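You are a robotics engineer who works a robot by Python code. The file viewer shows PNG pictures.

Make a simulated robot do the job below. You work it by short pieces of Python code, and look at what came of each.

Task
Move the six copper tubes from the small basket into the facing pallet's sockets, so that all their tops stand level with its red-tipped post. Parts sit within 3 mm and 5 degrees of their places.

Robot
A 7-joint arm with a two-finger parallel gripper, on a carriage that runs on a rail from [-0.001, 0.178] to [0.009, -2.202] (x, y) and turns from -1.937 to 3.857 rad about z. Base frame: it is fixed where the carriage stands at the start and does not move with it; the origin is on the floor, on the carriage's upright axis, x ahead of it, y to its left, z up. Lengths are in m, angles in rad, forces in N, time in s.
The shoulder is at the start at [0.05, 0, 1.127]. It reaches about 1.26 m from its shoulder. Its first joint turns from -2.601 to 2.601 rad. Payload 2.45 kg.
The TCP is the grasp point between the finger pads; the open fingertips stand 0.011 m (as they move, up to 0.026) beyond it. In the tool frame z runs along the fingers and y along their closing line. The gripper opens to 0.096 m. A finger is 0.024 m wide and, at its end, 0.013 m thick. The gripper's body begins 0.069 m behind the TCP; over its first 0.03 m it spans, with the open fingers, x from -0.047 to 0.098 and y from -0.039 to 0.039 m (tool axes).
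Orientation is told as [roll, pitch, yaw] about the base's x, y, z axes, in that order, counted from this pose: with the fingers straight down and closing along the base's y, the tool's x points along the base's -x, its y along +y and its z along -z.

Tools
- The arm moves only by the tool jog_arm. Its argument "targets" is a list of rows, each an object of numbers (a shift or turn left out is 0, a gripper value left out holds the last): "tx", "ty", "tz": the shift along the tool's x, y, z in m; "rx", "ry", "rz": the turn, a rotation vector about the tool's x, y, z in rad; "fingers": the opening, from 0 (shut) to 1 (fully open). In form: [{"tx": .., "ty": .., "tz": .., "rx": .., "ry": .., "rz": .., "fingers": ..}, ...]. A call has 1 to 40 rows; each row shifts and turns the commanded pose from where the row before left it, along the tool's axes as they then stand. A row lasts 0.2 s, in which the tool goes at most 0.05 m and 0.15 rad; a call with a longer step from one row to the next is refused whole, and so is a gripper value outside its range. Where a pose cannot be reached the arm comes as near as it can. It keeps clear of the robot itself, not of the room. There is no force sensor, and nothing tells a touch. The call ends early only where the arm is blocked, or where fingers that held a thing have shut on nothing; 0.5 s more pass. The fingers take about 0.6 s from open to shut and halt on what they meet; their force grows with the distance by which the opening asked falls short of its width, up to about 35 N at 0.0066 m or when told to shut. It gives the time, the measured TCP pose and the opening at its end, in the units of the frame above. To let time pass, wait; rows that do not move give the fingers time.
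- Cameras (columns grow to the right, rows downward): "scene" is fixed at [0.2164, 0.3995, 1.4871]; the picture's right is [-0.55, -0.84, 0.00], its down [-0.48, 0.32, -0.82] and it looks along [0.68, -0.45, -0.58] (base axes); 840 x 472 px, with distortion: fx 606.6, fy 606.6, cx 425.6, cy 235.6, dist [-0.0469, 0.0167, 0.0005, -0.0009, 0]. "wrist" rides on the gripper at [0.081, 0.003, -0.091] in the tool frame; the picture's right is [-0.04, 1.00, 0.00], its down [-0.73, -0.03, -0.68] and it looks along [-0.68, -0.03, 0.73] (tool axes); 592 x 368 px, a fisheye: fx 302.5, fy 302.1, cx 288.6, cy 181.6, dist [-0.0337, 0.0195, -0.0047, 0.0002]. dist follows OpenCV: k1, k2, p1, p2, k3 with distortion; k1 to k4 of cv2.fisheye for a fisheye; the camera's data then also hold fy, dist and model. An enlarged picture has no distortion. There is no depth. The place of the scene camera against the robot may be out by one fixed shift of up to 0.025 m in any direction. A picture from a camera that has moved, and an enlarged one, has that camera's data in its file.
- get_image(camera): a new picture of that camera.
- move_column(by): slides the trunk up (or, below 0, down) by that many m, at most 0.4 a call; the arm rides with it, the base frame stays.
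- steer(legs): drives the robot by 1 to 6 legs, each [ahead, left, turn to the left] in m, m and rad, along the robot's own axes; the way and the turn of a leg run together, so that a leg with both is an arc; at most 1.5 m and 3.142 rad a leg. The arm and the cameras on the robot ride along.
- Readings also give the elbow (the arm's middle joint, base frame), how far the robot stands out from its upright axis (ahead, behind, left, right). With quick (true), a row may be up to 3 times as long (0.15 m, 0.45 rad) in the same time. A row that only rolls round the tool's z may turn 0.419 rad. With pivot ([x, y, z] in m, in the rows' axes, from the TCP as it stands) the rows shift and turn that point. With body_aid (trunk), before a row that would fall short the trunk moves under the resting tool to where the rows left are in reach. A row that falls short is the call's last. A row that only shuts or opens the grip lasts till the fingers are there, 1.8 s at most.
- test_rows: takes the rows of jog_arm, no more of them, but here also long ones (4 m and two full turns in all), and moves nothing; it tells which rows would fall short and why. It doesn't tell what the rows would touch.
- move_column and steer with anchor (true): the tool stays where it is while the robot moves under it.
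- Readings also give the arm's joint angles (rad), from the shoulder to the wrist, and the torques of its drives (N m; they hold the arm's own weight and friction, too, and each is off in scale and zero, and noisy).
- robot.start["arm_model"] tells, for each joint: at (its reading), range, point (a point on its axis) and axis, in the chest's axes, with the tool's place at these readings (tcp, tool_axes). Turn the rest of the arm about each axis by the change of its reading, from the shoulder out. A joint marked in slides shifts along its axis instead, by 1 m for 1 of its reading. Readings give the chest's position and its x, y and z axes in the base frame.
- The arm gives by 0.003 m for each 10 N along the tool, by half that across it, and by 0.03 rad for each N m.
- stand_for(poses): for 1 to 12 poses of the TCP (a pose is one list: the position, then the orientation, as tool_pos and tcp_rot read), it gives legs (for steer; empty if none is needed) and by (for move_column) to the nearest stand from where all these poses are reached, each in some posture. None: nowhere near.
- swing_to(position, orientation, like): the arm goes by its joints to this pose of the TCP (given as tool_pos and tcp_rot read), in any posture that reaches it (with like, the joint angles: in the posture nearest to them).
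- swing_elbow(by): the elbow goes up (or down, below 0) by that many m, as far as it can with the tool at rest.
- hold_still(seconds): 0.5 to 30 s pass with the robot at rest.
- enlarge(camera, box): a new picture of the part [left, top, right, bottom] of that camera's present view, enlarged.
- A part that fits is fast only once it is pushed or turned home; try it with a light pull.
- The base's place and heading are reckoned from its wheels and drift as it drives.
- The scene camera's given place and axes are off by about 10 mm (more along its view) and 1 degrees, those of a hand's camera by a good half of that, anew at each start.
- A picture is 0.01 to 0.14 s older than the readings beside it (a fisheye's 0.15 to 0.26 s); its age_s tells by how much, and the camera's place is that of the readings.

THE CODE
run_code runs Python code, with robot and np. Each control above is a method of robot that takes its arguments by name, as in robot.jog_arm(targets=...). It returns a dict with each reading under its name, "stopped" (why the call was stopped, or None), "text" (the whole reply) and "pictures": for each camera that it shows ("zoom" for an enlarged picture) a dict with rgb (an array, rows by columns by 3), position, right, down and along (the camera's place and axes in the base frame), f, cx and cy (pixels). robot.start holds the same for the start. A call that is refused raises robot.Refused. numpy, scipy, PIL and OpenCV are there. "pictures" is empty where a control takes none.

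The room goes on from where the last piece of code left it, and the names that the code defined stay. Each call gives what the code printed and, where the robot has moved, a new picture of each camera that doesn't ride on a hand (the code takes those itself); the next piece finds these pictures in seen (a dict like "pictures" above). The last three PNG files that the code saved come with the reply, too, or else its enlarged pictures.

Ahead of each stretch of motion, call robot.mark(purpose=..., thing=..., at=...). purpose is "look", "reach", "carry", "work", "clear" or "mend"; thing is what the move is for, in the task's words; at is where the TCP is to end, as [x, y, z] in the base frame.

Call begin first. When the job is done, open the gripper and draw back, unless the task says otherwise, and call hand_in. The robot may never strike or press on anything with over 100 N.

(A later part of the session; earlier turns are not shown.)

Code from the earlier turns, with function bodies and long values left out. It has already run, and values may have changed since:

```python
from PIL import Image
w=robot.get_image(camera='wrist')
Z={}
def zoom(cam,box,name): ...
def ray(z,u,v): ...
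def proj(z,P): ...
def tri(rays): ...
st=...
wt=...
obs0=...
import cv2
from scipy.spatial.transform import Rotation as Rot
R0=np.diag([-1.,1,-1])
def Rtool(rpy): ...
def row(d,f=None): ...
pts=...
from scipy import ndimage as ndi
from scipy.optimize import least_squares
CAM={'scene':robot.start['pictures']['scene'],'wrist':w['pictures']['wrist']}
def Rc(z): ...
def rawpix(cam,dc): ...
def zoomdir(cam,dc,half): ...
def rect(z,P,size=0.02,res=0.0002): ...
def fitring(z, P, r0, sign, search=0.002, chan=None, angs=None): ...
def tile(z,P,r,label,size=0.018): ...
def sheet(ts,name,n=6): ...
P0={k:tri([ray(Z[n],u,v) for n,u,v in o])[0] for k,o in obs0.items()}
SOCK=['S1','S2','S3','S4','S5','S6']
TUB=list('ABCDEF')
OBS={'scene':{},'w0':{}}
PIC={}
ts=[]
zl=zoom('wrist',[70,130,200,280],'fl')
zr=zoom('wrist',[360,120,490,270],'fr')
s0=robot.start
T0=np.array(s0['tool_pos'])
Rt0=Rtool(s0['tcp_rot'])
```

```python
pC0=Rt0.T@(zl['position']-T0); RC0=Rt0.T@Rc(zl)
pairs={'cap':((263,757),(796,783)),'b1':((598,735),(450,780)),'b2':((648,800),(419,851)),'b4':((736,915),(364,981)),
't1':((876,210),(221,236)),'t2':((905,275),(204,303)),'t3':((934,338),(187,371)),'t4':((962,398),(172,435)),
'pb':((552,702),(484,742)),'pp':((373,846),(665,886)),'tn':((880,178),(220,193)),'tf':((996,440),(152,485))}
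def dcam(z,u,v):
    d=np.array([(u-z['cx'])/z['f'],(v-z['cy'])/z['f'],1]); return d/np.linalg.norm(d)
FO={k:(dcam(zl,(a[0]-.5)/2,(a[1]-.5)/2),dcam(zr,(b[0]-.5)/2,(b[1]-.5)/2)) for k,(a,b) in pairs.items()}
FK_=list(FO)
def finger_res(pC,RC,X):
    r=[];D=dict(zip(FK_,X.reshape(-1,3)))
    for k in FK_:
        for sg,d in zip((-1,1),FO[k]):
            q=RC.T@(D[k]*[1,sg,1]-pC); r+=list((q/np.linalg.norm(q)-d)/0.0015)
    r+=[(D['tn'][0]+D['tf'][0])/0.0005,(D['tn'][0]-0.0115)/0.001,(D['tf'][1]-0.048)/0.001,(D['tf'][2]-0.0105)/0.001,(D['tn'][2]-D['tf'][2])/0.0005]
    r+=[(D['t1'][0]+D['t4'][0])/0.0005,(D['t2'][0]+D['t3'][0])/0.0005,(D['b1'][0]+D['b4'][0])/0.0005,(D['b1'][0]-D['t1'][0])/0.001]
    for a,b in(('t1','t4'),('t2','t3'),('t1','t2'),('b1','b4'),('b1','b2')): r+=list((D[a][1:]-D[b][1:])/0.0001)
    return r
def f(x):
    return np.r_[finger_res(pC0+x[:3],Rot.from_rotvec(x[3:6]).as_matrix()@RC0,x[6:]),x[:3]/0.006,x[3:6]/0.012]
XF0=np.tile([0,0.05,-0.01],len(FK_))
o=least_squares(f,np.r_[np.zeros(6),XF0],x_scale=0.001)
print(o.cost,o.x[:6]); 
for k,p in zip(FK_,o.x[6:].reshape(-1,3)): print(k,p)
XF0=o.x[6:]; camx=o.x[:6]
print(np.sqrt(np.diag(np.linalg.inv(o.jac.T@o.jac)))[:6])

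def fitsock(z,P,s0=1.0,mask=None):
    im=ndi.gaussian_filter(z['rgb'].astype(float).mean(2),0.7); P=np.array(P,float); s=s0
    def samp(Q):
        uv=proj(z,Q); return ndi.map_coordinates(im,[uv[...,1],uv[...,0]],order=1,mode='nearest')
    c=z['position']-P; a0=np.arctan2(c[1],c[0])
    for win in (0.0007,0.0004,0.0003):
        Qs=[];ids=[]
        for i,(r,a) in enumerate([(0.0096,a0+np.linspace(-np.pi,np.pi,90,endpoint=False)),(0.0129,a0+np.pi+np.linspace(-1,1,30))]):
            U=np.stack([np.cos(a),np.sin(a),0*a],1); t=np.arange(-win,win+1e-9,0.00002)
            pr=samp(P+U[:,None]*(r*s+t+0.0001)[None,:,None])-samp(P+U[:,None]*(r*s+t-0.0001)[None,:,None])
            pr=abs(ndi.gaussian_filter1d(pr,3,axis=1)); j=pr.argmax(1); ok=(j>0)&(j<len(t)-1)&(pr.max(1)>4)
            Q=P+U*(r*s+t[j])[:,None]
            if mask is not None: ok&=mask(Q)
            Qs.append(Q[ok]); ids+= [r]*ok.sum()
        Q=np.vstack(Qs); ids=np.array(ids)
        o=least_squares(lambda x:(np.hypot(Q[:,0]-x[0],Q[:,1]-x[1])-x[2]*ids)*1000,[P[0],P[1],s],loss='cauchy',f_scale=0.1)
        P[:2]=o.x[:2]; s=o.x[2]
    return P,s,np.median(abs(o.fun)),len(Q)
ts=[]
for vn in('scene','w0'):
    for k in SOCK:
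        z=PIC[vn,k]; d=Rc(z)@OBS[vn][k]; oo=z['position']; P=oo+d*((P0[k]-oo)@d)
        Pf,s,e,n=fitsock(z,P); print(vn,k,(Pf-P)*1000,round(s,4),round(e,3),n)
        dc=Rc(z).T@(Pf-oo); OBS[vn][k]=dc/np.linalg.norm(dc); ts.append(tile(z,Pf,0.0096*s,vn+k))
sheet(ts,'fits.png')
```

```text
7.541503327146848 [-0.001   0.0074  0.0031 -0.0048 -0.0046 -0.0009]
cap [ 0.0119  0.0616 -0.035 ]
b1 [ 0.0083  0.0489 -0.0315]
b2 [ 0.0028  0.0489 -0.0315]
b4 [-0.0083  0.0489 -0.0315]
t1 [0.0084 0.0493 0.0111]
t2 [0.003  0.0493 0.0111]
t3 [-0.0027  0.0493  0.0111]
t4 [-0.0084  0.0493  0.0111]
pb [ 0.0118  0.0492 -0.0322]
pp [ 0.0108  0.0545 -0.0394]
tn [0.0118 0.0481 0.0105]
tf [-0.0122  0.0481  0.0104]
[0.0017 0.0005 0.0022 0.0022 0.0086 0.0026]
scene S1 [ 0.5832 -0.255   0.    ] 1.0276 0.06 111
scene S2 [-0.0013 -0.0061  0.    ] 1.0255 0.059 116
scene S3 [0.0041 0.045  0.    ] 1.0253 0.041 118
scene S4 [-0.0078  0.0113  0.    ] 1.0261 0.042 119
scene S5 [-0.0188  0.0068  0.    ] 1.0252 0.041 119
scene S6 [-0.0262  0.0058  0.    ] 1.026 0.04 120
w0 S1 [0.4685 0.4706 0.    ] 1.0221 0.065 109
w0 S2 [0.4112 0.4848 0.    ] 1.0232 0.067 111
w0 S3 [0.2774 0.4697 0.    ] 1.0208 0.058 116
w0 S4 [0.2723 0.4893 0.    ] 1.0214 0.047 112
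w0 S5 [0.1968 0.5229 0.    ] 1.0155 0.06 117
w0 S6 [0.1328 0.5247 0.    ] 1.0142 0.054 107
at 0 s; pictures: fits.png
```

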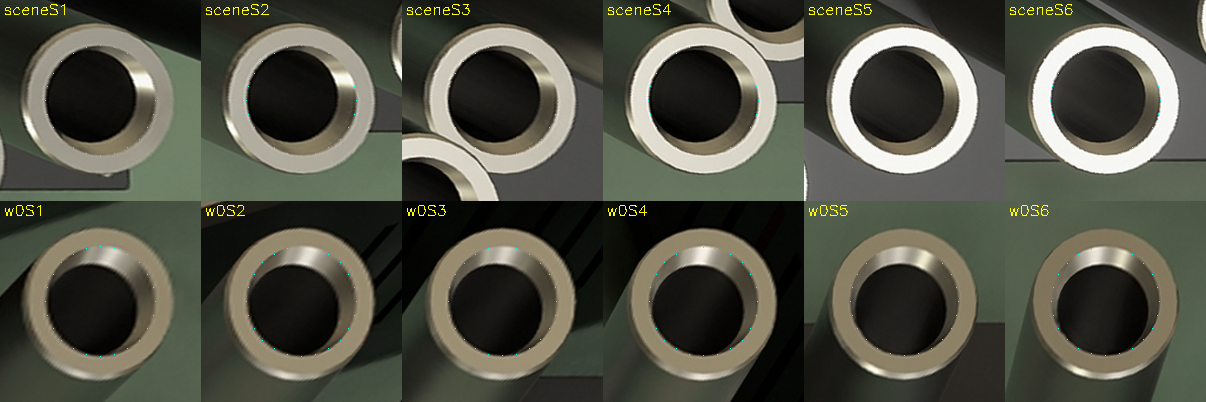

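```python
LEV={'S5':0,'S3':1,'S1':2,'S6':3,'S2':4,'S4':5,'E':0,'B':1,'C':2,'F':3,'A':4,'D':5}
def toolfromcam(z):
    Rt=Rc(z)@RC0.T; return z['position']-Rt@pC0,Rt
POSE={'w0':(T0,Rt0)}
OBS['scene']['post']=dcam(Z['s_sockA'],291.5,36.5); OBS['w0']['post']=dcam(zr,1090/2,901/2)
def unpack(x,vs):
    m={}
    m['pC']=pC0+x[:3]; m['RC']=Rot.from_rotvec(x[3:6]).as_matrix()@RC0
    m['scene']=(CAM['scene']['position']+x[6:9],Rot.from_rotvec(x[9:12]).as_matrix()@Rc(CAM['scene']))
    ox,oy,oz,h,pitch,step,tz=x[12:19]; P={}
    for i,k in enumerate(SOCK): P[k]=np.array([ox-i*pitch*np.cos(h),oy-i*pitch*np.sin(h),oz+LEV[k]*step])
    for i,k in enumerate(TUB): P[k]=np.array([x[19+2*i],x[20+2*i],tz+LEV[k]*step])
    P['post']=x[31:34]; m['P']=P; m['XF']=x[34:70]
    for i,v in enumerate(vs):
        e=x[70+6*i:76+6*i]; T=POSE[v][0]+e[:3]; Rt=Rot.from_rotvec(e[3:]).as_matrix()@POSE[v][1]
        m[v]=(T+Rt@m['pC'],Rt@m['RC']); m['tool',v]=(T,Rt)
    return m
def bundle(verbose=True):
    vs=list(POSE)
    def f(x):
        m=unpack(x,vs); r=finger_res(m['pC'],m['RC'],m['XF'])
        for v in ['scene']+vs:
            o,R=m[v]
            for k,d in OBS[v].items():
                q=R.T@(m['P'][k]-o); n=np.linalg.norm(q); r+=list((q/n-d)*n/0.0001)
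        e=x[70:].reshape(-1,6)
        return np.r_[r,x[:3]/0.006,x[3:6]/0.012,x[6:9]/0.02,x[9:12]/0.02,(x[17]-0.01)/0.0005,(e[:,:3]/0.0006).ravel(),(e[:,3:]/0.002).ravel()]
    x0=np.r_[camx,np.zeros(6),0.912,0.115,0.888,0,0.054,0.01,0.915,np.concatenate([P0[k][:2] for k in TUB]),P0['post'],XF0,np.zeros(6*len(vs))]
    o=least_squares(f,x0,x_scale=0.001); o=least_squares(f,o.x,x_scale=0.001,loss='soft_l1',f_scale=2); m=unpack(o.x,vs)
    sd=np.sqrt(np.diag(np.linalg.inv(o.jac.T@o.jac)))
    if verbose:
        print('cost',o.cost,len(o.fun)); print('wrist',o.x[:6],sd[:6]); print('scene',o.x[6:12],sd[6:12]); print('pallet',o.x[12:19],sd[12:19])
        for k,p in m['P'].items(): print(k,p,[round(1000*float(np.linalg.norm(np.cross(p-m[v][0],m[v][1]@OBS[v][k]))),2) if k in OBS[v] else None for v in ['scene']+vs])
        print(o.x[70:].reshape(-1,6))
    return m
M=bundle()
```

```text
cost 11.31886300124884 188
wrist [-0.0009  0.008   0.0032 -0.0019 -0.0061  0.0024] [0.0016 0.0004 0.0021 0.0018 0.0023 0.0022]
scene [-0.0119 -0.0042 -0.0129  0.0111  0.0066 -0.0008] [0.0081 0.0155 0.0056 0.0015 0.0013 0.0033]
pallet [0.9049 0.118  0.8774 0.0056 0.0541 0.01   0.9065] [0.0093 0.0089 0.0095 0.0032 0.0013 0.0002 0.0088]
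S1 [0.9049 0.118  0.8974] [0.02, 0.03]
S2 [0.8508 0.1177 0.9174] [0.02, 0.02]
S3 [0.7967 0.1174 0.8874] [0.03, 0.03]
S4 [0.7426 0.1171 0.9274] [0.03, 0.03]
S5 [0.6885 0.1168 0.8774] [0.03, 0.05]
S6 [0.6344 0.1165 0.9074] [0.01, 0.02]
A [0.9554 0.251  0.9465] [0.03, 0.07]
B [0.9659 0.3174 0.9165] [0.04, 0.05]
C [0.9067 0.2986 0.9265] [0.03, 0.07]
D [0.8475 0.2799 0.9566] [0.01, 0.02]
E [0.8961 0.2322 0.9065] [0.0, 0.0]
F [0.8369 0.2135 0.9365] [0.04, 0.09]
post [0.9573 0.1179 0.9737] [0.02, 0.02]
[[ 0.      0.      0.     -0.0027  0.0001 -0.0001]]
at 0 s; pictures: none, as the robot has not moved
```

```python
CMD={'p':np.array([0.6074,-0.2654,1.172]),'R':R0.copy(),'f':1.0}
LAST={'r':s0}
def show(r):
    LAST['r']=r
    print('stopped:',r['stopped'],'t',r['time'],'pos',r['tool_pos'],'rot',r['tcp_rot'],'w',r['width'],'cmd',CMD['p'])
    print('  q',r['joint angles'],'tau',r['joint torques'],'chest',r['chest position'])
def runpts(pts,fs=None,rot=None):
    rows=[];p=CMD['p'].copy();R=CMD['R'].copy();n=len(pts)
    for i,q in enumerate(pts):
        t=R.T@(q-p); r={'tx':float(t[0]),'ty':float(t[1]),'tz':float(t[2])}
        if rot is not None:
            rv=R.T@np.asarray(rot)/n; r.update(rx=float(rv[0]),ry=float(rv[1]),rz=float(rv[2])); R=R@Rot.from_rotvec(rv).as_matrix()
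        if fs is not None and fs[i] is not None: r['fingers']=float(fs[i]); CMD['f']=float(fs[i])
        rows.append(r); p=np.array(q,float)
    r=robot.jog_arm(targets=rows); CMD['p']=p; CMD['R']=R; show(r); return r
def path(way,vmax=0.045,blend=0.03,acc=0.016):
    W=[CMD['p'].copy()]+[np.array(q,float) for q in way]; D=[W[0]]
    for i in range(1,len(W)-1):
        a,b,c=W[i-1],W[i],W[i+1]; la,lc=np.linalg.norm(a-b),np.linalg.norm(c-b)
        s=b+(a-b)/la*min(blend,la*.5); e=b+(c-b)/lc*min(blend,lc*.5)
        D+=[(1-t)**2*s+2*t*(1-t)*b+t*t*e for t in np.linspace(0,1,12)]
    D=np.array(D+[W[-1]]); S=np.r_[0,np.cumsum(np.linalg.norm(np.diff(D,axis=0),axis=1))]; n=1
    while True:
        i=np.arange(n); v=np.minimum(vmax,np.minimum(i+0.6,n-i-0.4)*acc)
        if v.sum()>=S[-1]: break
        n+=1
    s=np.cumsum(v)/v.sum()*S[-1]
    return np.stack([np.interp(s,S,D[:,j]) for j in range(3)],1)
def go(way,f=None,rot=None,**k):
    pts=path(way,**k); return runpts(pts,None if f is None else [f]+[None]*(len(pts)-1),rot)
def calz(z,cam):
    z=dict(z)
    if cam=='scene': o,R=M['scene']
    else:
        T,Rt=toolfromcam(z); o,R=T+Rt@M['pC'],Rt@M['RC']
    z.update(position=o,right=R[:,0],down=R[:,1],along=R[:,2]); return z
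def survey(vn,keys,search=0.002):
    w=robot.get_image(camera='wrist')['pictures']['wrist']; Image.fromarray(w['rgb']).resize((1184,736),Image.BICUBIC).save('w.png')
    POSE[vn]=toolfromcam(w); print('tool from cam',POSE[vn][0],Rot.from_matrix(POSE[vn][1]@R0).as_rotvec())
    c=calz(w,'wrist'); OBS[vn]={}; ts=[]
    for k in keys:
        P=M['P'][k]; dc=Rc(c).T@(P-c['position']); u,v=rawpix('wrist',dc)
        if not(12<u<580 and 12<v<330): continue
        dist=np.linalg.norm(dc); z=calz(zoomdir('wrist',dc,max(25,302*(0.02+search)/dist)),'wrist'); PIC[vn,k]=z
        if k in SOCK:
            Pf,r,e=fitring(z,P,0.0130,-1,search=search); Pf,s,e,n=fitsock(z,Pf); r=0.0096*s
        else: Pf,r,e=fitring(z,P,0.00675,1,chan=0,search=search)
        print(k,(Pf-P)*1000,round(r*1000,2),round(e,3))
        dc=Rc(z).T@(Pf-z['position']); OBS[vn][k]=dc/np.linalg.norm(dc); ts.append(tile(z,Pf,r,vn+k))
    sheet(ts,'fits.png')
robot.mark(purpose='reach',thing='longest copper tube',at=[0.8475,0.28,0.952])
go([[0.735,0.025,1.098]],f=0.45)
survey('w1',SOCK+TUB,search=0.014)
```

```text
stopped: None t 2.6 pos [0.735, 0.0254, 1.0987] rot [-0.002, -0.002, -0.004] w 0.0431 cmd [0.735 0.025 1.098]
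  q [-0.037, 1.838, 0.126, 0.126, -0.002, -1.84, 0.038] tau [0.19, 21.57, 9.34, 6.6, 0.25, -0.07, 0.16] chest [0.0002, 0.0003, 1.1264]
tool from cam [0.7342 0.0263 1.0982] [-0.0017 -0.0017 -0.0022]
S1 [-0.4609  1.9617  0.    ] 9.74 0.028
S2 [-0.4653  1.714   0.    ] 9.77 0.039
S3 [-0.4465  1.7604  0.    ] 9.77 0.04
S4 [-0.4749  1.4275  0.    ] 9.77 0.041
A [0.1008 2.2263 0.    ] 6.84 0.032
B [0.2977 2.68   0.    ] 6.83 0.039
C [0.1803 2.578  0.    ] 6.85 0.024
D [-0.1433  2.14    0.    ] 6.84 0.038
E [-0.1349  2.1463  0.    ] 6.83 0.022
F [-0.1286  1.9467  0.    ] 6.85 0.02
at 3 s; pictures: scene, w.png, fits.png
```

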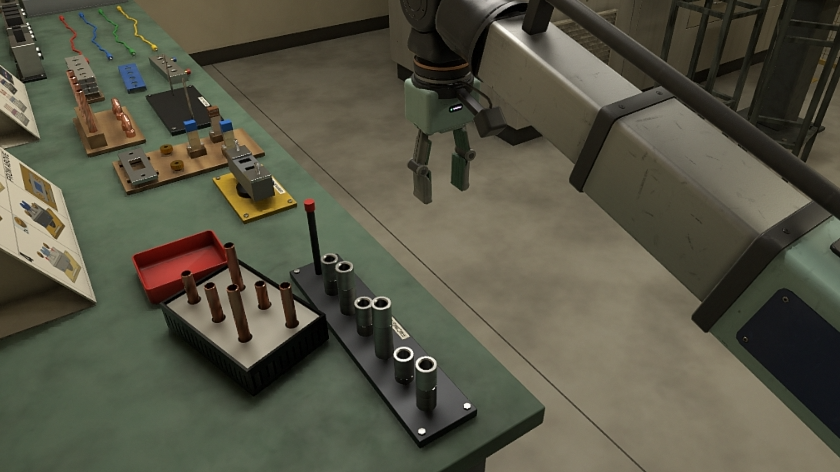

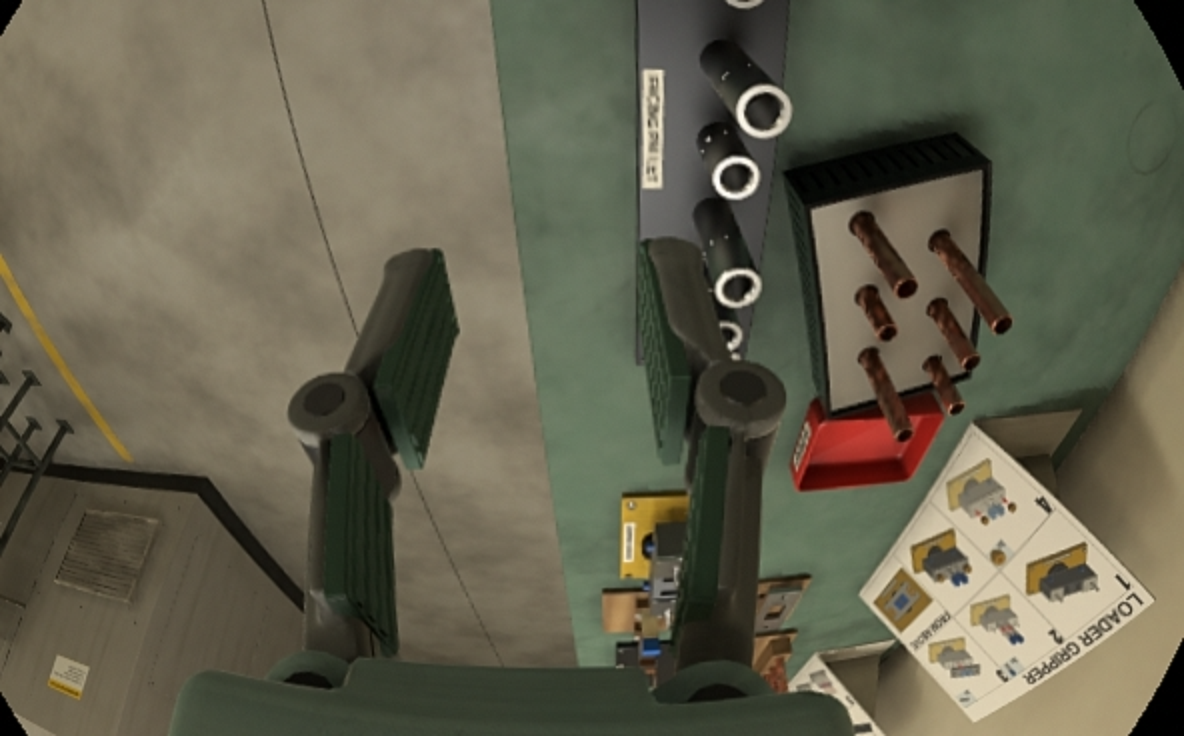

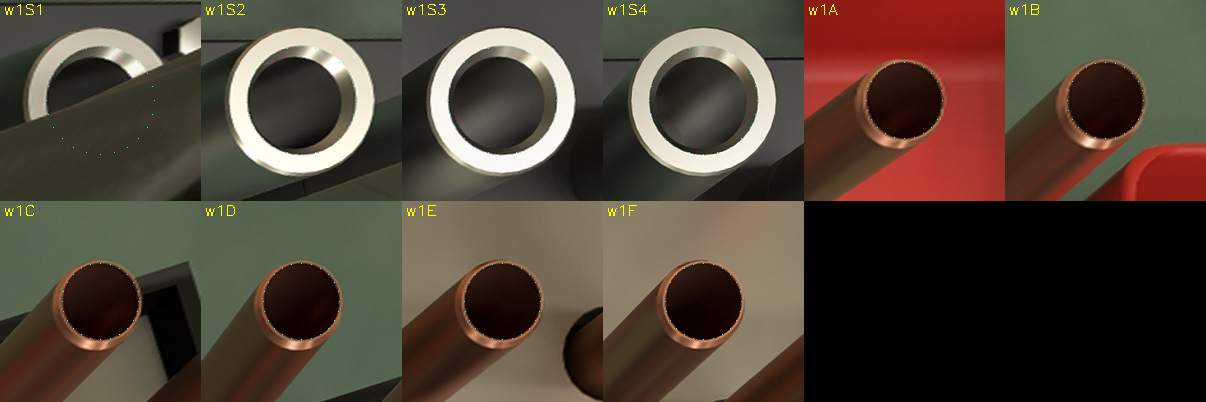

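```python
AM=s0['arm_model']
def fk(r):
    q=np.array(r['joint angles'])-AM['at']; p=np.array(AM['tcp'],float); R=np.array(AM['tool_axes'],float).T
    for i in range(6,-1,-1):
        ax=np.array(AM['axis'][i]); ax=ax/np.linalg.norm(ax); pt=np.array(AM['point'][i])
        if AM['slides'][i]: p=p+ax*q[i]
        else:
            Q=Rot.from_rotvec(ax*q[i]).as_matrix(); p=pt+Q@(p-pt); R=Q@R
    return p+r['chest position'],R
def six(T,R): return np.r_[T,Rot.from_matrix(R@R0).as_rotvec()]
def unsix(s): return s[:3].copy(),Rot.from_rotvec(s[3:]).as_matrix()@R0
LOG={}
def logpose(vn,r,z,cmd):
    LOG[vn]=np.array([six(np.array(r['tool_pos']),Rtool(r['tcp_rot'])),six(*fk(r)),six(*toolfromcam(z)),cmd])
def bestpose(vn):
    b=np.mean([L[2]-L[:2].mean(0) for L in LOG.values()],0); L=LOG[vn]
    return unsix((L[0]+L[1]+L[2]-b)/3)
logpose('w0',s0,CAM['wrist'],six(np.array([0.6074,-0.2654,1.172]),R0))
w1=robot.get_image(camera='wrist')['pictures']['wrist']
logpose('w1',LAST['r'],w1,six(CMD['p'],CMD['R']))
for v in LOG: print(LOG[v]); POSE[v]=bestpose(v)
OBS['w1'].pop('S1')
M=bundle()
# the instruction card's near corner
zc=calz(Z['w0_tubes'],'wrist'); zs=calz(dict(CAM['scene'],f=1014.9,cx=599.2,cy=94.0),'scene')
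print('card corner',tri([ray(zc,208,439),ray(zs,42,208)]))
```

```text
[[ 0.6074 -0.2656  1.173  -0.     -0.002  -0.002 ]
 [ 0.6069 -0.2652  1.1715 -0.0001  0.      0.    ]
 [ 0.6074 -0.2656  1.173  -0.     -0.002  -0.002 ]
 [ 0.6074 -0.2654  1.172   0.      0.      0.    ]]
[[ 0.735   0.0254  1.0987 -0.002  -0.002  -0.004 ]
 [ 0.7361  0.0253  1.0978 -0.0021  0.0019 -0.0015]
 [ 0.7342  0.0263  1.0982 -0.0017 -0.0017 -0.0022]
 [ 0.735   0.025   1.098   0.      0.      0.    ]]
cost 13.396200346037226 221
wrist [-0.0008  0.0082  0.0034 -0.0005 -0.0074  0.0039] [0.0016 0.0003 0.0021 0.0013 0.0018 0.0017]
scene [-0.0116 -0.0036 -0.0128  0.0116  0.0067 -0.0012] [0.0022 0.0023 0.0025 0.0013 0.0012 0.0024]
pallet [0.9058 0.1182 0.8766 0.0051 0.0541 0.01   0.9058] [0.0019 0.0009 0.0023 0.0022 0.0001 0.     0.0023]
S1 [0.9058 0.1182 0.8966] [0.02, 0.03, None]
S2 [0.8517 0.1179 0.9167] [0.01, 0.03, 0.03]
S3 [0.7975 0.1176 0.8866] [0.03, 0.03, 0.03]
S4 [0.7434 0.1173 0.9267] [0.05, 0.02, 0.07]
S5 [0.6892 0.117  0.8766] [0.04, 0.06, None]
S6 [0.6351 0.1168 0.9067] [0.0, 0.01, None]
A [0.9565 0.2512 0.9458] [0.03, 0.08, 0.02]
B [0.9671 0.3177 0.9158] [0.04, 0.04, 0.02]
C [0.9078 0.299  0.9258] [0.06, 0.05, 0.06]
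D [0.8485 0.2802 0.9559] [0.02, 0.02, 0.04]
E [0.8972 0.2325 0.9058] [0.02, 0.02, 0.0]
F [0.8379 0.2138 0.9358] [0.03, 0.12, 0.08]
post [0.9583 0.118  0.973 ] [0.02, 0.02, None]
[[ 0.0001 -0.      0.0001 -0.0012 -0.0001 -0.0002]
 [-0.0001  0.     -0.0001 -0.0019  0.0002 -0.0001]]
card corner (array([1.099 , 0.4481, 0.8243]), [np.float64(0.0014234862803153843), np.float64(0.0014234862803153925)])
at 3 s; pictures: none, as the robot has not moved
```

```python
def survey(vn,keys,search=0.002,save=True):
    w=robot.get_image(camera='wrist')['pictures']['wrist']
    if save: Image.fromarray(w['rgb']).resize((1184,736),Image.BICUBIC).save('w.png')
    logpose(vn,LAST['r'],w,six(CMD['p'],CMD['R'])); print((LOG[vn][:3]-LOG[vn][3])*1000)
    for v in list(POSE)+[vn]: POSE[v]=bestpose(v)
    CUR['pose']=POSE[vn]
    c=calz(w,'wrist'); OBS[vn]={}; ts=[]
    for k in keys:
        P=M['P'][k]; dc=Rc(c).T@(P-c['position']); u,v=rawpix('wrist',dc)
        if not(12<u<580 and 12<v<330): continue
        dist=np.linalg.norm(dc); z=calz(zoomdir('wrist',dc,max(25,302*(0.02+search)/dist)),'wrist'); PIC[vn,k]=z
        try:
            if k in SOCK:
                Pf,r,e=fitring(z,P,0.0130,-1,search=search); Pf,s,e,n=fitsock(z,Pf); r=0.0096*s
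            else: Pf,r,e=fitring(z,P,0.00675,1,chan=0,search=search)
        except Exception as ex:
            print(k,'fail',ex); continue
        print(k,(Pf-P)*1000,round(r*1000,2),round(e,3))
        dc=Rc(z).T@(Pf-z['position']); OBS[vn][k]=dc/np.linalg.norm(dc); ts.append(tile(z,Pf,r,vn+k))
    if ts: sheet(ts,'fits.png')
CUR={}
def calz(z,cam):
    z=dict(z)
    if cam=='scene': o,R=M['scene']
    else:
        T,Rt=CUR['pose']; o,R=T+Rt@M['pC'],Rt@M['RC']
    z.update(position=o,right=R[:,0],down=R[:,1],along=R[:,2]); return z
D=M['P']['D']
go([D+[0,0,0.075],D+[0,0,0.042]])
survey('w2',SOCK+TUB,search=0.004)
```

```text
stopped: None t 5.2 pos [0.8475, 0.281, 0.9984] rot [-0.002, -0.002, -0.002] w 0.0431 cmd [0.8485 0.2802 0.9979]
  q [-0.339, 1.674, 0.195, 0.195, -0.002, -1.676, 0.339] tau [-0.59, 27.5, 2.56, 3.0, 0.25, -0.04, 0.16] chest [0.0002, 0.0003, 1.1264]
[[-1.0038  0.8007  0.5288 -2.002  -1.998  -2.002 ]
 [-1.2061  0.7449 -0.4669 -2.6369  1.1453 -0.204 ]
 [ 0.1497  0.0623  0.9819 -0.8538 -2.6205 -2.7561]]
S1 [-4.271   3.8253  0.    ] 9.52 0.042
S2 [-3.1898  4.2604  0.    ] 9.48 0.041
S3 [-1.4692  3.5926  0.    ] 9.53 0.04
A [-0.2524  0.5426  0.    ] 6.49 0.194
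B [-3.7519 -3.4159  0.    ] 6.66 0.159
C [-4.8403 -1.052   0.    ] 6.68 0.019
D [-3.6989 -0.476   0.    ] 6.64 0.017
E [-4.1761  1.1568  0.    ] 6.35 0.102
F [-3.0277  1.5894  0.    ] 6.64 0.018
at 5 s; pictures: scene, w.png, fits.png
```

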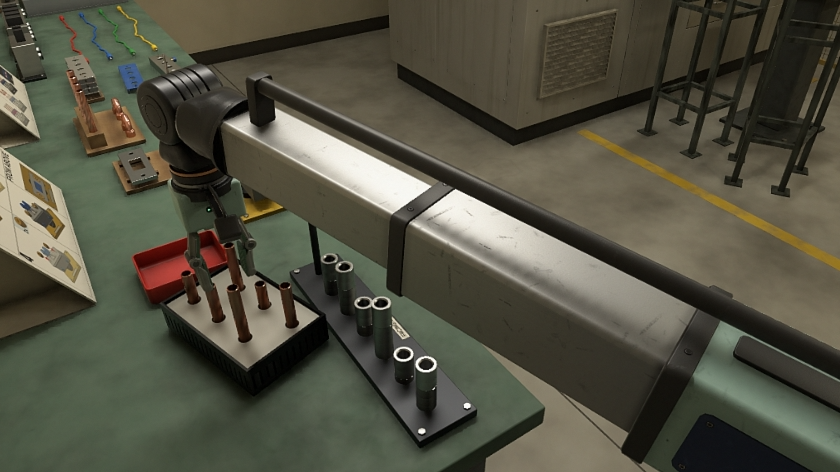

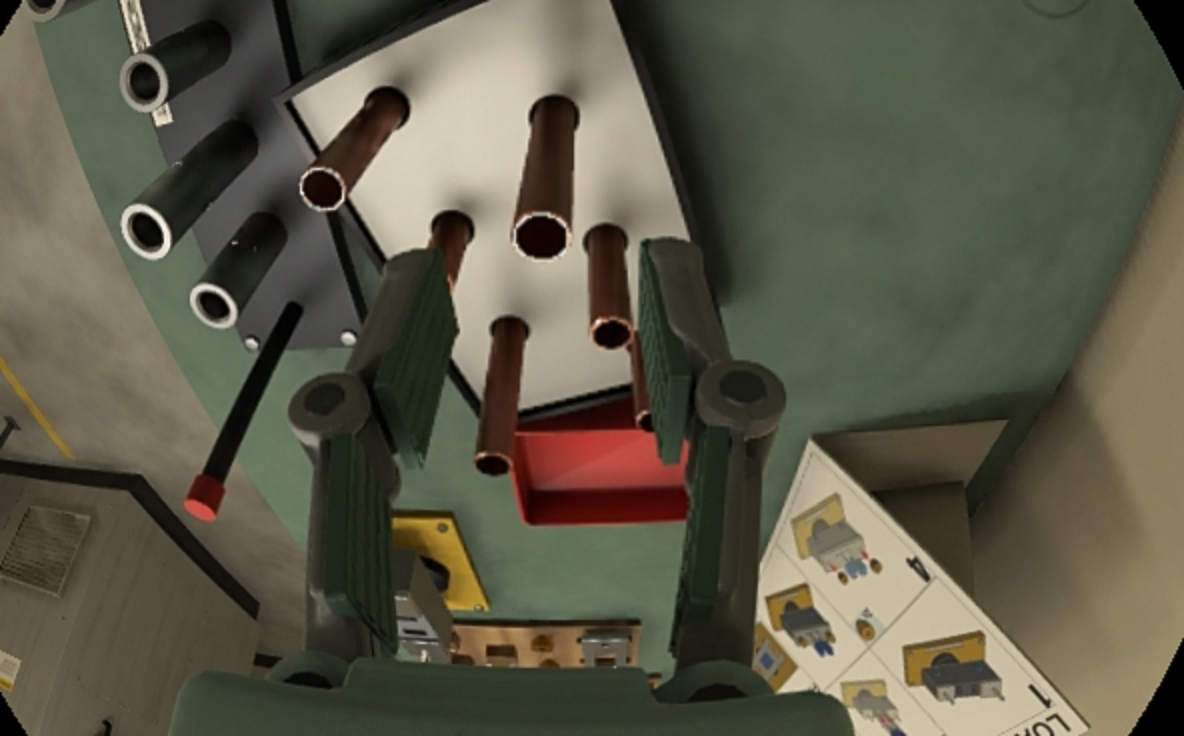

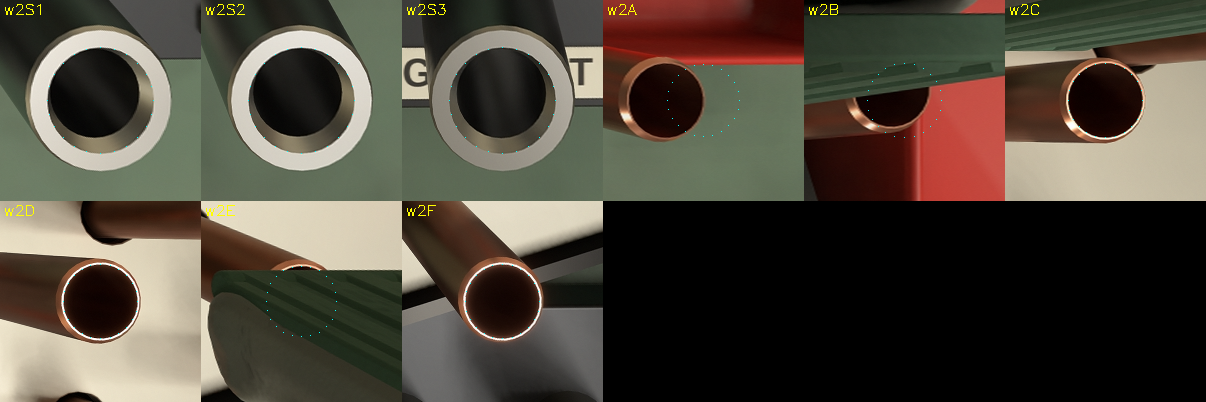

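```python
survey('w2',['S1','S2','S3','A','C','D','F'],search=0.009,save=False)
M=bundle()
```

```text
[[-1.0038  0.8007  0.5288 -2.002  -1.998  -2.002 ]
 [-1.2061  0.7449 -0.4669 -2.6369  1.1453 -0.204 ]
 [ 0.1497  0.0623  0.9819 -0.8538 -2.6205 -2.7561]]
S1 [-4.3146  3.803   0.    ] 9.51 0.04
S2 [-3.1522  4.2735  0.    ] 9.48 0.041
S3 [-1.4517  3.5774  0.    ] 9.53 0.041
A [-7.0153  0.5297  0.    ] 6.63 0.021
C [-4.8141 -1.004   0.    ] 6.68 0.02
D [-3.7563 -0.5255  0.    ] 6.63 0.018
F [-3.0041  1.618   0.    ] 6.65 0.018
cost 24.922820551676683 248
wrist [-0.0008  0.0084  0.0034  0.0005 -0.0072  0.0048] [0.0015 0.0003 0.002  0.0011 0.0014 0.0013]
scene [-0.0114 -0.0037 -0.015   0.0106  0.0063 -0.0018] [0.0019 0.0016 0.0024 0.0012 0.001  0.0017]
pallet [0.9051 0.1176 0.8758 0.0045 0.0541 0.01   0.9048] [0.0017 0.0005 0.0022 0.0015 0.0001 0.     0.0022]
S1 [0.9051 0.1176 0.8958] [0.01, 0.02, None, 0.02]
S2 [0.851  0.1174 0.9158] [0.03, 0.03, 0.03, 0.03]
S3 [0.7969 0.1171 0.8858] [0.04, 0.02, 0.02, 0.01]
S4 [0.7428 0.1169 0.9259] [0.03, 0.01, 0.05, None]
S5 [0.6887 0.1166 0.8758] [0.02, 0.03, None, None]
S6 [0.6347 0.1164 0.9058] [0.02, 0.02, None, None]
A [0.9557 0.2505 0.9449] [0.03, 0.07, 0.02, 0.0]
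B [0.9662 0.3168 0.9149] [0.08, 0.08, 0.06, None]
C [0.907  0.2982 0.9249] [0.05, 0.03, 0.04, 0.02]
D [0.8478 0.2795 0.9549] [0.04, 0.03, 0.02, 0.04]
E [0.8964 0.2318 0.9048] [0.01, 0.0, 0.01, None]
F [0.8372 0.2132 0.9349] [0.03, 0.1, 0.1, 0.0]
post [0.9574 0.1175 0.9721] [0.01, 0.01, None, None]
[[ 0.     -0.0001 -0.0005 -0.0009  0.0001  0.0005]
 [-0.0004 -0.0003 -0.0008 -0.0022  0.0002  0.0003]
 [ 0.0004  0.0003  0.0034 -0.0021 -0.0001 -0.0002]]
at 5 s; pictures: fits.png
```

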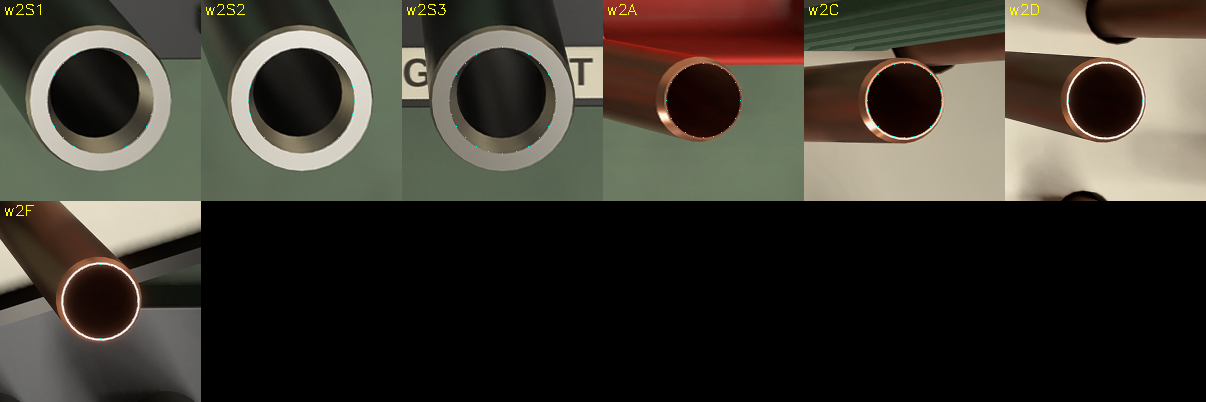

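```python
print(PIC['w2','D']['age_s'])
show(robot.hold_still(seconds=0.5))
survey('w2b',['S1','S2','S3','A','C','D','F'],search=0.009,save=False)
for k in OBS['w2b']: print(k,(OBS['w2b'][k]-OBS['w2'][k])*1000)
```

```text
0.256
stopped: None t 5.7 pos [0.8475, 0.2811, 0.9984] rot [0.0, -0.002, -0.002] w 0.0431 cmd [0.8485 0.2802 0.9979]
  q [-0.339, 1.674, 0.195, 0.195, 0.0, -1.674, 0.339] tau [0.45, 27.38, 2.77, 2.26, 0.12, -0.07, 0.22] chest [0.0002, 0.0003, 1.1264]
[[-1.0038  0.9007  0.5288 -0.002  -2.     -2.    ]
 [-0.9408  1.2954 -0.4677 -0.0958 -0.0794  0.004 ]
 [ 0.2056  0.1374  1.0301 -0.194  -3.2356 -2.5639]]
S1 [ 0.1974 -1.2681  0.    ] 9.81 0.058
S2 [ 0.041  -1.4399  0.    ] 9.8 0.041
S3 [-0.221  -1.3404  0.    ] 9.8 0.04
A [ 0.8695 -0.9865  0.    ] 6.89 0.021
C [ 0.56   -0.6642  0.    ] 6.9 0.019
D [ 0.2846 -0.8759  0.    ] 6.9 0.019
F [ 0.086 -1.229  0.   ] 6.88 0.016
S1 [-8.4628 10.3553 -4.924 ]
S2 [-10.4064  10.7605  -6.6501]
S3 [-11.1464   7.6996  -6.3396]
A [-5.5213 14.4803 -3.42  ]
C [-3.864  13.4502  0.7485]
D [-7.4103 15.3313  2.6371]
F [-12.9009  12.1374  -2.3479]
at 6 s; pictures: scene, fits.png
```

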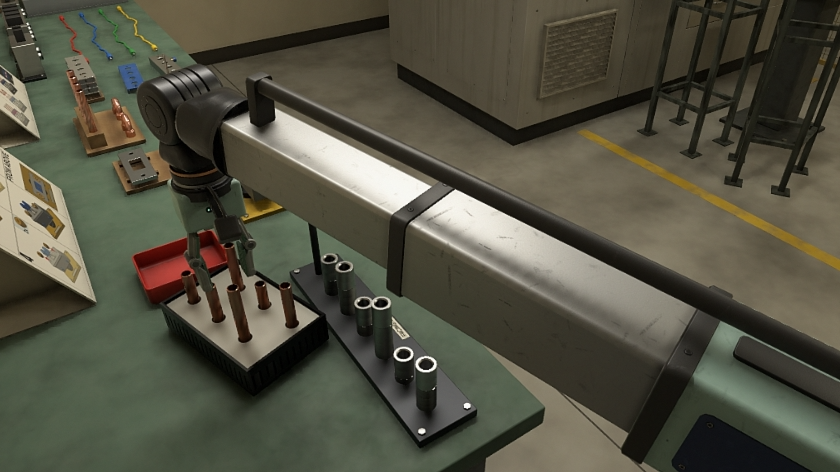

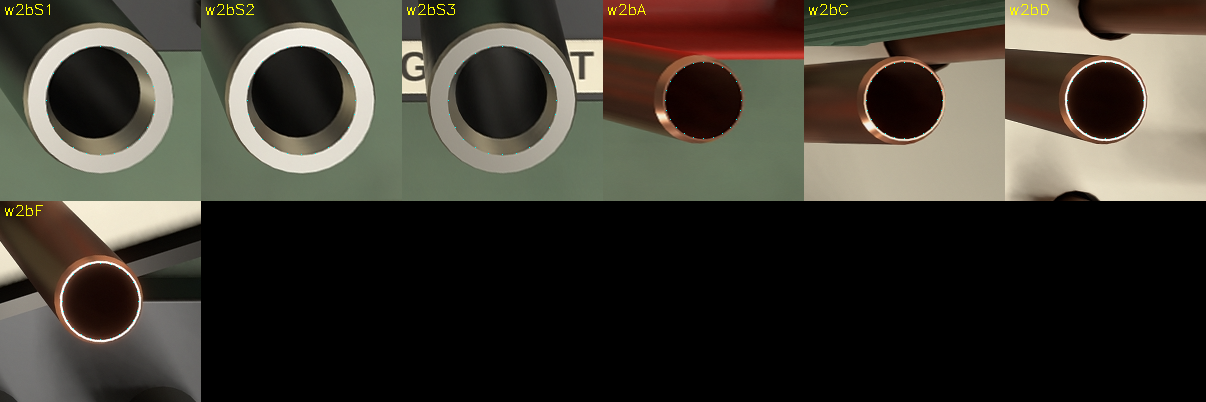

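```python
LOOSE={'w1','w2'}
def bestpose(vn):
    L=LOG[vn]; s=np.r_[0.5*L[3][:3]+0.25*L[0][:3]+0.25*L[1][:3],L[1][3:]]; return unsix(s)
def bundle(verbose=True):
    vs=list(POSE); sp=np.array([0.006 if v in LOOSE else 0.0005 for v in vs])[:,None]; sr=np.array([0.006 if v in LOOSE else 0.0015 for v in vs])[:,None]
    def f(x):
        m=unpack(x,vs); r=finger_res(m['pC'],m['RC'],m['XF'])
        for v in ['scene']+vs:
            o,R=m[v]
            for k,d in OBS[v].items():
                q=R.T@(m['P'][k]-o); n=np.linalg.norm(q); r+=list((q/n-d)*n/0.00007)
        e=x[70:].reshape(-1,6)
        return np.r_[r,x[:3]/0.006,x[3:6]/0.012,x[6:9]/0.02,x[9:12]/0.02,(x[17]-0.01)/0.0005,(e[:,:3]/sp).ravel(),(e[:,3:]/sr).ravel()]
    x0=np.r_[camx,np.zeros(6),0.905,0.117,0.876,0,0.054,0.01,0.905,np.concatenate([M['P'][k][:2] for k in TUB]),M['P']['post'],XF0,np.zeros(6*len(vs))]
    o=least_squares(f,x0,x_scale=0.001); o=least_squares(f,o.x,x_scale=0.001,loss='soft_l1',f_scale=2); m=unpack(o.x,vs)
    sd=np.sqrt(np.diag(np.linalg.inv(o.jac.T@o.jac)))
    if verbose:
        print('cost',o.cost,len(o.fun)); print('wrist',o.x[:6],sd[:6]); print('scene',o.x[6:12],sd[6:12]); print('pallet',o.x[12:19],sd[12:19])
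        for k,p in m['P'].items(): print(k,p,[round(1000*float(np.linalg.norm(np.cross(p-m[v][0],m[v][1]@OBS[v][k]))),2) if k in OBS[v] else None for v in ['scene']+vs])
        print(vs);print(o.x[70:].reshape(-1,6))
    return m
for v in POSE: POSE[v]=bestpose(v)
M=bundle()
```

```text
cost 17.483497197072495 275
wrist [-0.0007  0.0085  0.0035  0.0007 -0.0087  0.0055] [0.0015 0.0003 0.002  0.001  0.0011 0.0012]
scene [-0.0107 -0.0056 -0.0147  0.0113  0.0062 -0.0012] [0.0018 0.0011 0.0022 0.0008 0.0007 0.0013]
pallet [0.9047 0.117  0.877  0.005  0.054  0.01   0.906 ] [0.0016 0.0005 0.0021 0.0012 0.0001 0.     0.0021]
S1 [0.9047 0.117  0.897 ] [0.01, 0.03, None, 0.02, 0.03]
S2 [0.8507 0.1167 0.917 ] [0.02, 0.02, 0.03, 0.01, 0.0]
S3 [0.7967 0.1164 0.887 ] [0.03, 0.03, 0.01, 0.01, 0.01]
S4 [0.7427 0.1162 0.927 ] [0.03, 0.02, 0.05, None, None]
S5 [0.6887 0.1159 0.877 ] [0.02, 0.05, None, None, None]
S6 [0.6347 0.1156 0.907 ] [0.01, 0.01, None, None, None]
A [0.9552 0.2496 0.946 ] [0.03, 0.08, 0.02, 0.0, 0.01]
B [0.9658 0.3158 0.916 ] [0.06, 0.06, 0.04, None, None]
C [0.9067 0.2972 0.926 ] [0.06, 0.03, 0.04, 0.01, 0.01]
D [0.8475 0.2785 0.956 ] [0.03, 0.03, 0.04, 0.02, 0.0]
E [0.8961 0.231  0.906 ] [0.01, 0.01, 0.01, None, None]
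F [0.8369 0.2123 0.936 ] [0.02, 0.11, 0.08, 0.02, 0.01]
post [0.9569 0.1169 0.9732] [0.0, 0.0, None, None, None]
['w0', 'w1', 'w2', 'w2b']
[[ 0.0001 -0.0001 -0.0001 -0.0006  0.0002 -0.0002]
 [-0.0006 -0.0004 -0.0005 -0.0016 -0.0012  0.0001]
 [ 0.     -0.0006  0.0046 -0.0006 -0.0002 -0.0005]
 [-0.0001  0.0001  0.0001 -0.001  -0.     -0.0005]]
at 6 s; pictures: none, as the robot has not moved
```

```python
GD=0.007; FG=0.127
D=M['P']['D']; tgt=D-[0,0,GD]
robot.mark(purpose='reach',thing='longest copper tube',at=[float(v) for v in tgt])
go([tgt],vmax=0.02,acc=0.012)
def grip(f):
    r=robot.jog_arm(targets=[{'fingers':f}]); CMD['f']=f; show(r); return r
grip(FG)
def here():
    r=LAST['r']; T,R=fk(r); CUR['pose']=(0.5*CMD['p']+0.25*T+0.25*np.array(r['tool_pos']),R); return CUR['pose']
def look(cam,P,half,name=None):
    here(); c=calz(CAM[cam],cam); z=calz(zoomdir(cam,Rc(c).T@(np.asarray(P)-c['position']),half),cam)
    if name: Image.fromarray(z['rgb']).save(name+'.png'); Z[name]=z
    return z
look('wrist',D-[0,0,0.025],110,'g_w'); look('scene',D-[0,0,0.025],55,'g_s');
```

```text
stopped: None t 6.9 pos [0.8478, 0.2799, 0.9494] rot [0.0, -0.002, -0.002] w 0.0431 cmd [0.8475 0.2785 0.949 ]
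  q [-0.337, 1.616, 0.194, 0.194, 0.0, -1.616, 0.337] tau [-0.53, 27.09, 0.96, 0.29, 0.11, 0.04, 0.23] chest [0.0002, 0.0003, 1.1264]
stopped: None t 8.1 pos [0.8477, 0.2799, 0.9494] rot [0.0, -0.002, -0.002] w 0.0161 cmd [0.8475 0.2785 0.949 ]
  q [-0.337, 1.616, 0.194, 0.194, 0.0, -1.616, 0.337] tau [-0.28, 26.8, 1.2, 0.67, 0.12, -0.07, 0.14] chest [0.0002, 0.0003, 1.1264]
at 8 s; pictures: scene, g_w.png, g_s.png
```

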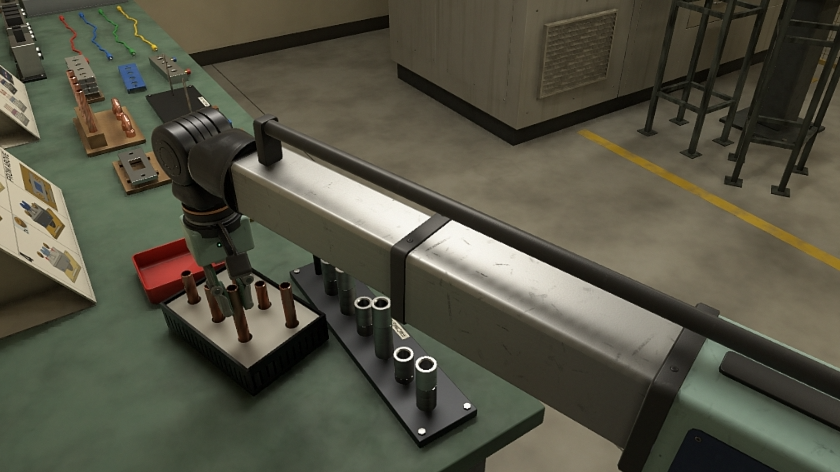

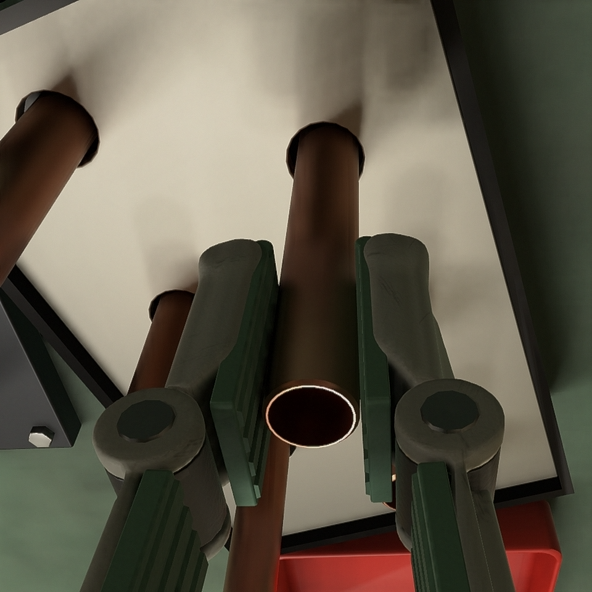

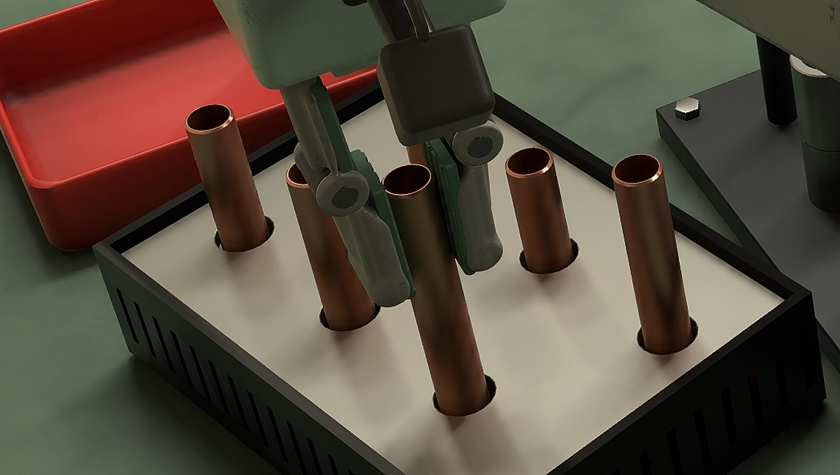

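```python
MATCH={'D':'S5','A':'S3','F':'S1','C':'S6','B':'S2','E':'S4'}
LEN={k:0.086+0.01*LEV[k] for k in TUB}
S=M['P']['S5']; hov=S+[0,0,0.012+LEN['D']-GD]
robot.mark(purpose='carry',thing='longest copper tube',at=[float(S[0]),float(S[1]),float(M['P']['post'][2]-GD)])
p=CMD['p'].copy()
go([[p[0],p[1],1.075],[S[0],S[1],1.075],hov],blend=0.045)
show(robot.hold_still(seconds=0.5))
look('wrist',S+[0,0,0.055],70,'h_w'); look('scene',S+[0,0,0.055],65,'h_s');
```

```text
stopped: None t 11.0 pos [0.688, 0.1161, 1.0196] rot [0.0, -0.002, -0.002] w 0.0161 cmd [0.6887 0.1159 1.018 ]
  q [-0.18, 1.737, 0.098, 0.098, 0.0, -1.738, 0.18] tau [0.54, 20.12, 6.02, 4.58, 0.14, -0.09, 0.24] chest [0.0002, 0.0003, 1.1264]
stopped: None t 11.5 pos [0.688, 0.1161, 1.0196] rot [0.0, -0.002, -0.002] w 0.0161 cmd [0.6887 0.1159 1.018 ]
  q [-0.18, 1.737, 0.098, 0.098, 0.0, -1.737, 0.18] tau [-0.17, 20.82, 6.4, 4.4, 0.11, -0.1, 0.22] chest [0.0002, 0.0003, 1.1264]
at 11 s; pictures: scene, h_w.png, h_s.png
```

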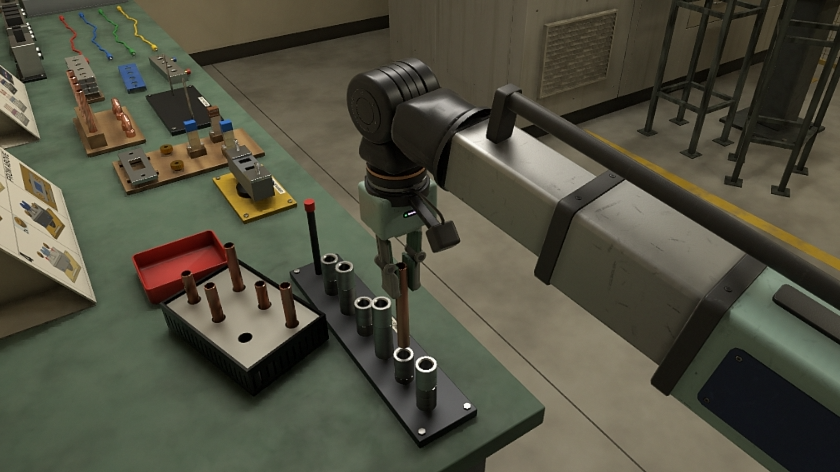

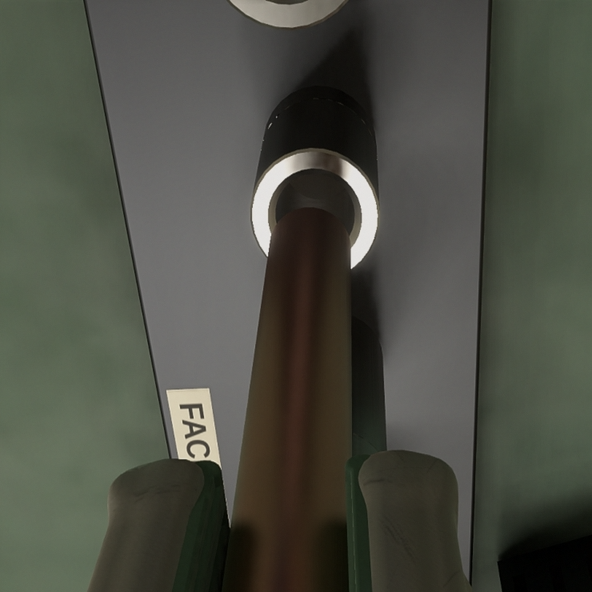

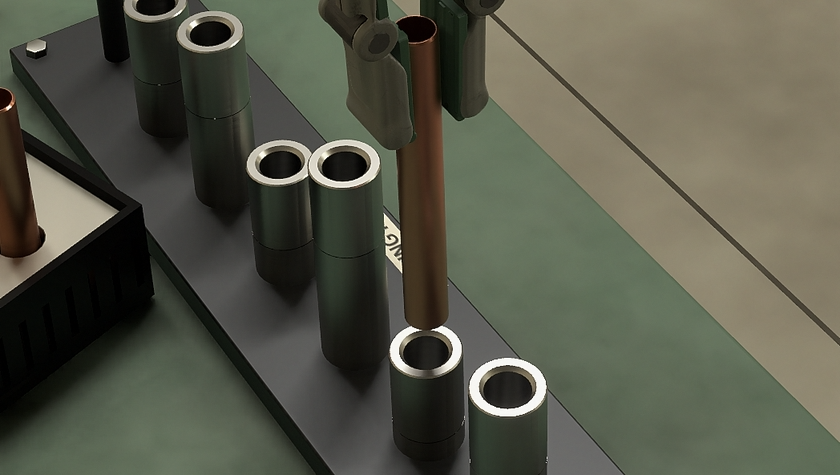

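```python
def sideview(z,S,h0,h1,res=0.0001,half=0.016,dz=0.0005):
    c=S-z['position']; u=np.array([c[0],c[1],0]); dist=np.linalg.norm(u); u/=dist; n=np.array([-u[1],u[0],0])
    s=np.arange(-half,half+1e-9,res); h=np.arange(h1,h0,-dz)
    uv=proj(z,S+s[None,:,None]*n+h[:,None,None]*np.array([0,0,1.])).astype(np.float32)
    return cv2.remap(z['rgb'].astype(np.float32),uv[...,0],uv[...,1],cv2.INTER_CUBIC),s,h,n,dist
def edges(z,S,h0,h1):
    im,s,h,n,dist=sideview(z,S,h0,h1,res=0.00005)
    g=np.sqrt((ndi.gaussian_filter(im,(1.5,3,0),order=(0,1,0))**2).sum(2))
    out=[]; hm=h.mean()
    for sg in(-1,1):
        sel=abs(s-sg*0.008)<0.004; gn=g/(g[:,sel].max(1,keepdims=True)+0.3); gn=np.minimum(g/1.0,1)*0.5+gn
        best=(-1,0,0)
        for b in np.arange(-0.04,0.0401,0.001):
            a=sg*0.008+np.arange(-0.0035,0.0035,0.00005)
            sc=ndi.map_coordinates(gn,[np.broadcast_to(np.arange(len(h)),(len(a),len(h))),(a[:,None]+b*(h-hm)-s[0])/0.00005],order=1).mean(1)
            if sc.max()>best[0]: best=(sc.max(),a[sc.argmax()],b)
        _,a,b=best; E=[]
        for i in range(len(h)):
            j0=int(round((a+b*(h[i]-hm)-s[0])/0.00005)); j=g[i,j0-6:j0+7].argmax()
            if 0<j<12: E.append((h[i],s[j0-6+j]))
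        E=np.array(E); o=least_squares(lambda x:(x[0]+x[1]*(E[:,0]-hm)-E[:,1])*1000,[a,b],loss='cauchy',f_scale=0.06)
        out.append((o.x[0]-o.x[1]*hm,o.x[1],np.median(abs(o.fun)),len(E)/len(h)))
    return np.array(out),n,dist
def align(k,gap=0.012,hs=None):
    sk=MATCH[k]; S=M['P'][sk]; T,R=here(); htop=T[2]+GD-S[2]; hb=htop-LEN[k]; N=[];A=[];B=[]; ims=[]
    for cam in('wrist','scene'):
        if cam=='wrist':
            zs=look(cam,S,34)
            msk=lambda Q:(abs(Q[:,1]-S[1])>0.0095)|(Q[:,0]<S[0]-0.004)
            Pf,r,e=fitring(zs,S,0.0130,-1,search=0.003,angs=np.linspace(1.0,2*np.pi-1.0,70))
            Sx,s,e,n=fitsock(zs,Pf,s0=1.016,mask=msk); print(' socket in wrist view, off model (mm)',(Sx-S)*1000,round(s,4),round(e,3),n)
            h1=min(htop-0.022,hb+0.085); z=look(cam,S+[0,0,(hb+h1)/2+0.004],60)
        else:
            Sx=S; h1=htop-0.052 if hs is None else hs; z=look(cam,S+[0,0,htop/2-0.005],50)
        o,n,dist=edges(z,Sx,hb+0.003,h1); a,b=o[:,:2].mean(0); hm=(hb+h1)/2
        wd=(o[1,0]-o[0,0]+(o[1,1]-o[0,1])*hm)
        print(' ',cam,'n',n[:2],'tip off mm %.2f lean %.4f (%.4f %.4f) width %.2f'%((a+b*hb)*1000,b,o[0,1],o[1,1],wd*1000*np.sqrt(1-(0.008/dist)**2)),o[:,2:].ravel())
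        N.append(n[:2]);A.append(a+b*hb);B.append(b)
        im,s,h,_,_=sideview(z,Sx,-0.025,htop+0.005,res=0.0002,half=0.022,dz=0.0002); im=np.clip(im*1.3,0,255).astype(np.uint8)
        for i in range(0,len(h),8):
            if hb<h[i]<h1:
                for e in o: im[i,int(round((e[0]+e[1]*h[i]-s[0])/0.0002))]=(0,255,255)
        for hh in(0,hb,htop): im[np.argmin(abs(h-hh)),::4]=(255,255,0)
        ims.append(im)
    Image.fromarray(np.hstack(ims)).save('al.png')
    tip=np.linalg.solve(N,A); lean=np.linalg.solve(N,B); print(' tip offset mm',tip*1000,'lean',lean,'gap',round(hb,4))
    return tip,lean
tip,lean=align('D')
```

```text
socket in wrist view, off model (mm) [0.6615 0.4523 0.    ] 1.0117 0.021 47
  wrist n [0.133  0.9911] tip off mm -0.58 lean 0.0023 (0.0022 0.0024) width 15.97 [0.0151 1.     0.0136 0.9573]
  scene n [0.4988 0.8667] tip off mm -0.74 lean 0.0029 (0.0034 0.0025) width 15.82 [0.0258 1.     0.0193 0.9877]
 tip offset mm [-0.6129 -0.5   ] lean [0.0024 0.002 ] gap 0.0125
at 11 s; pictures: al.png
```

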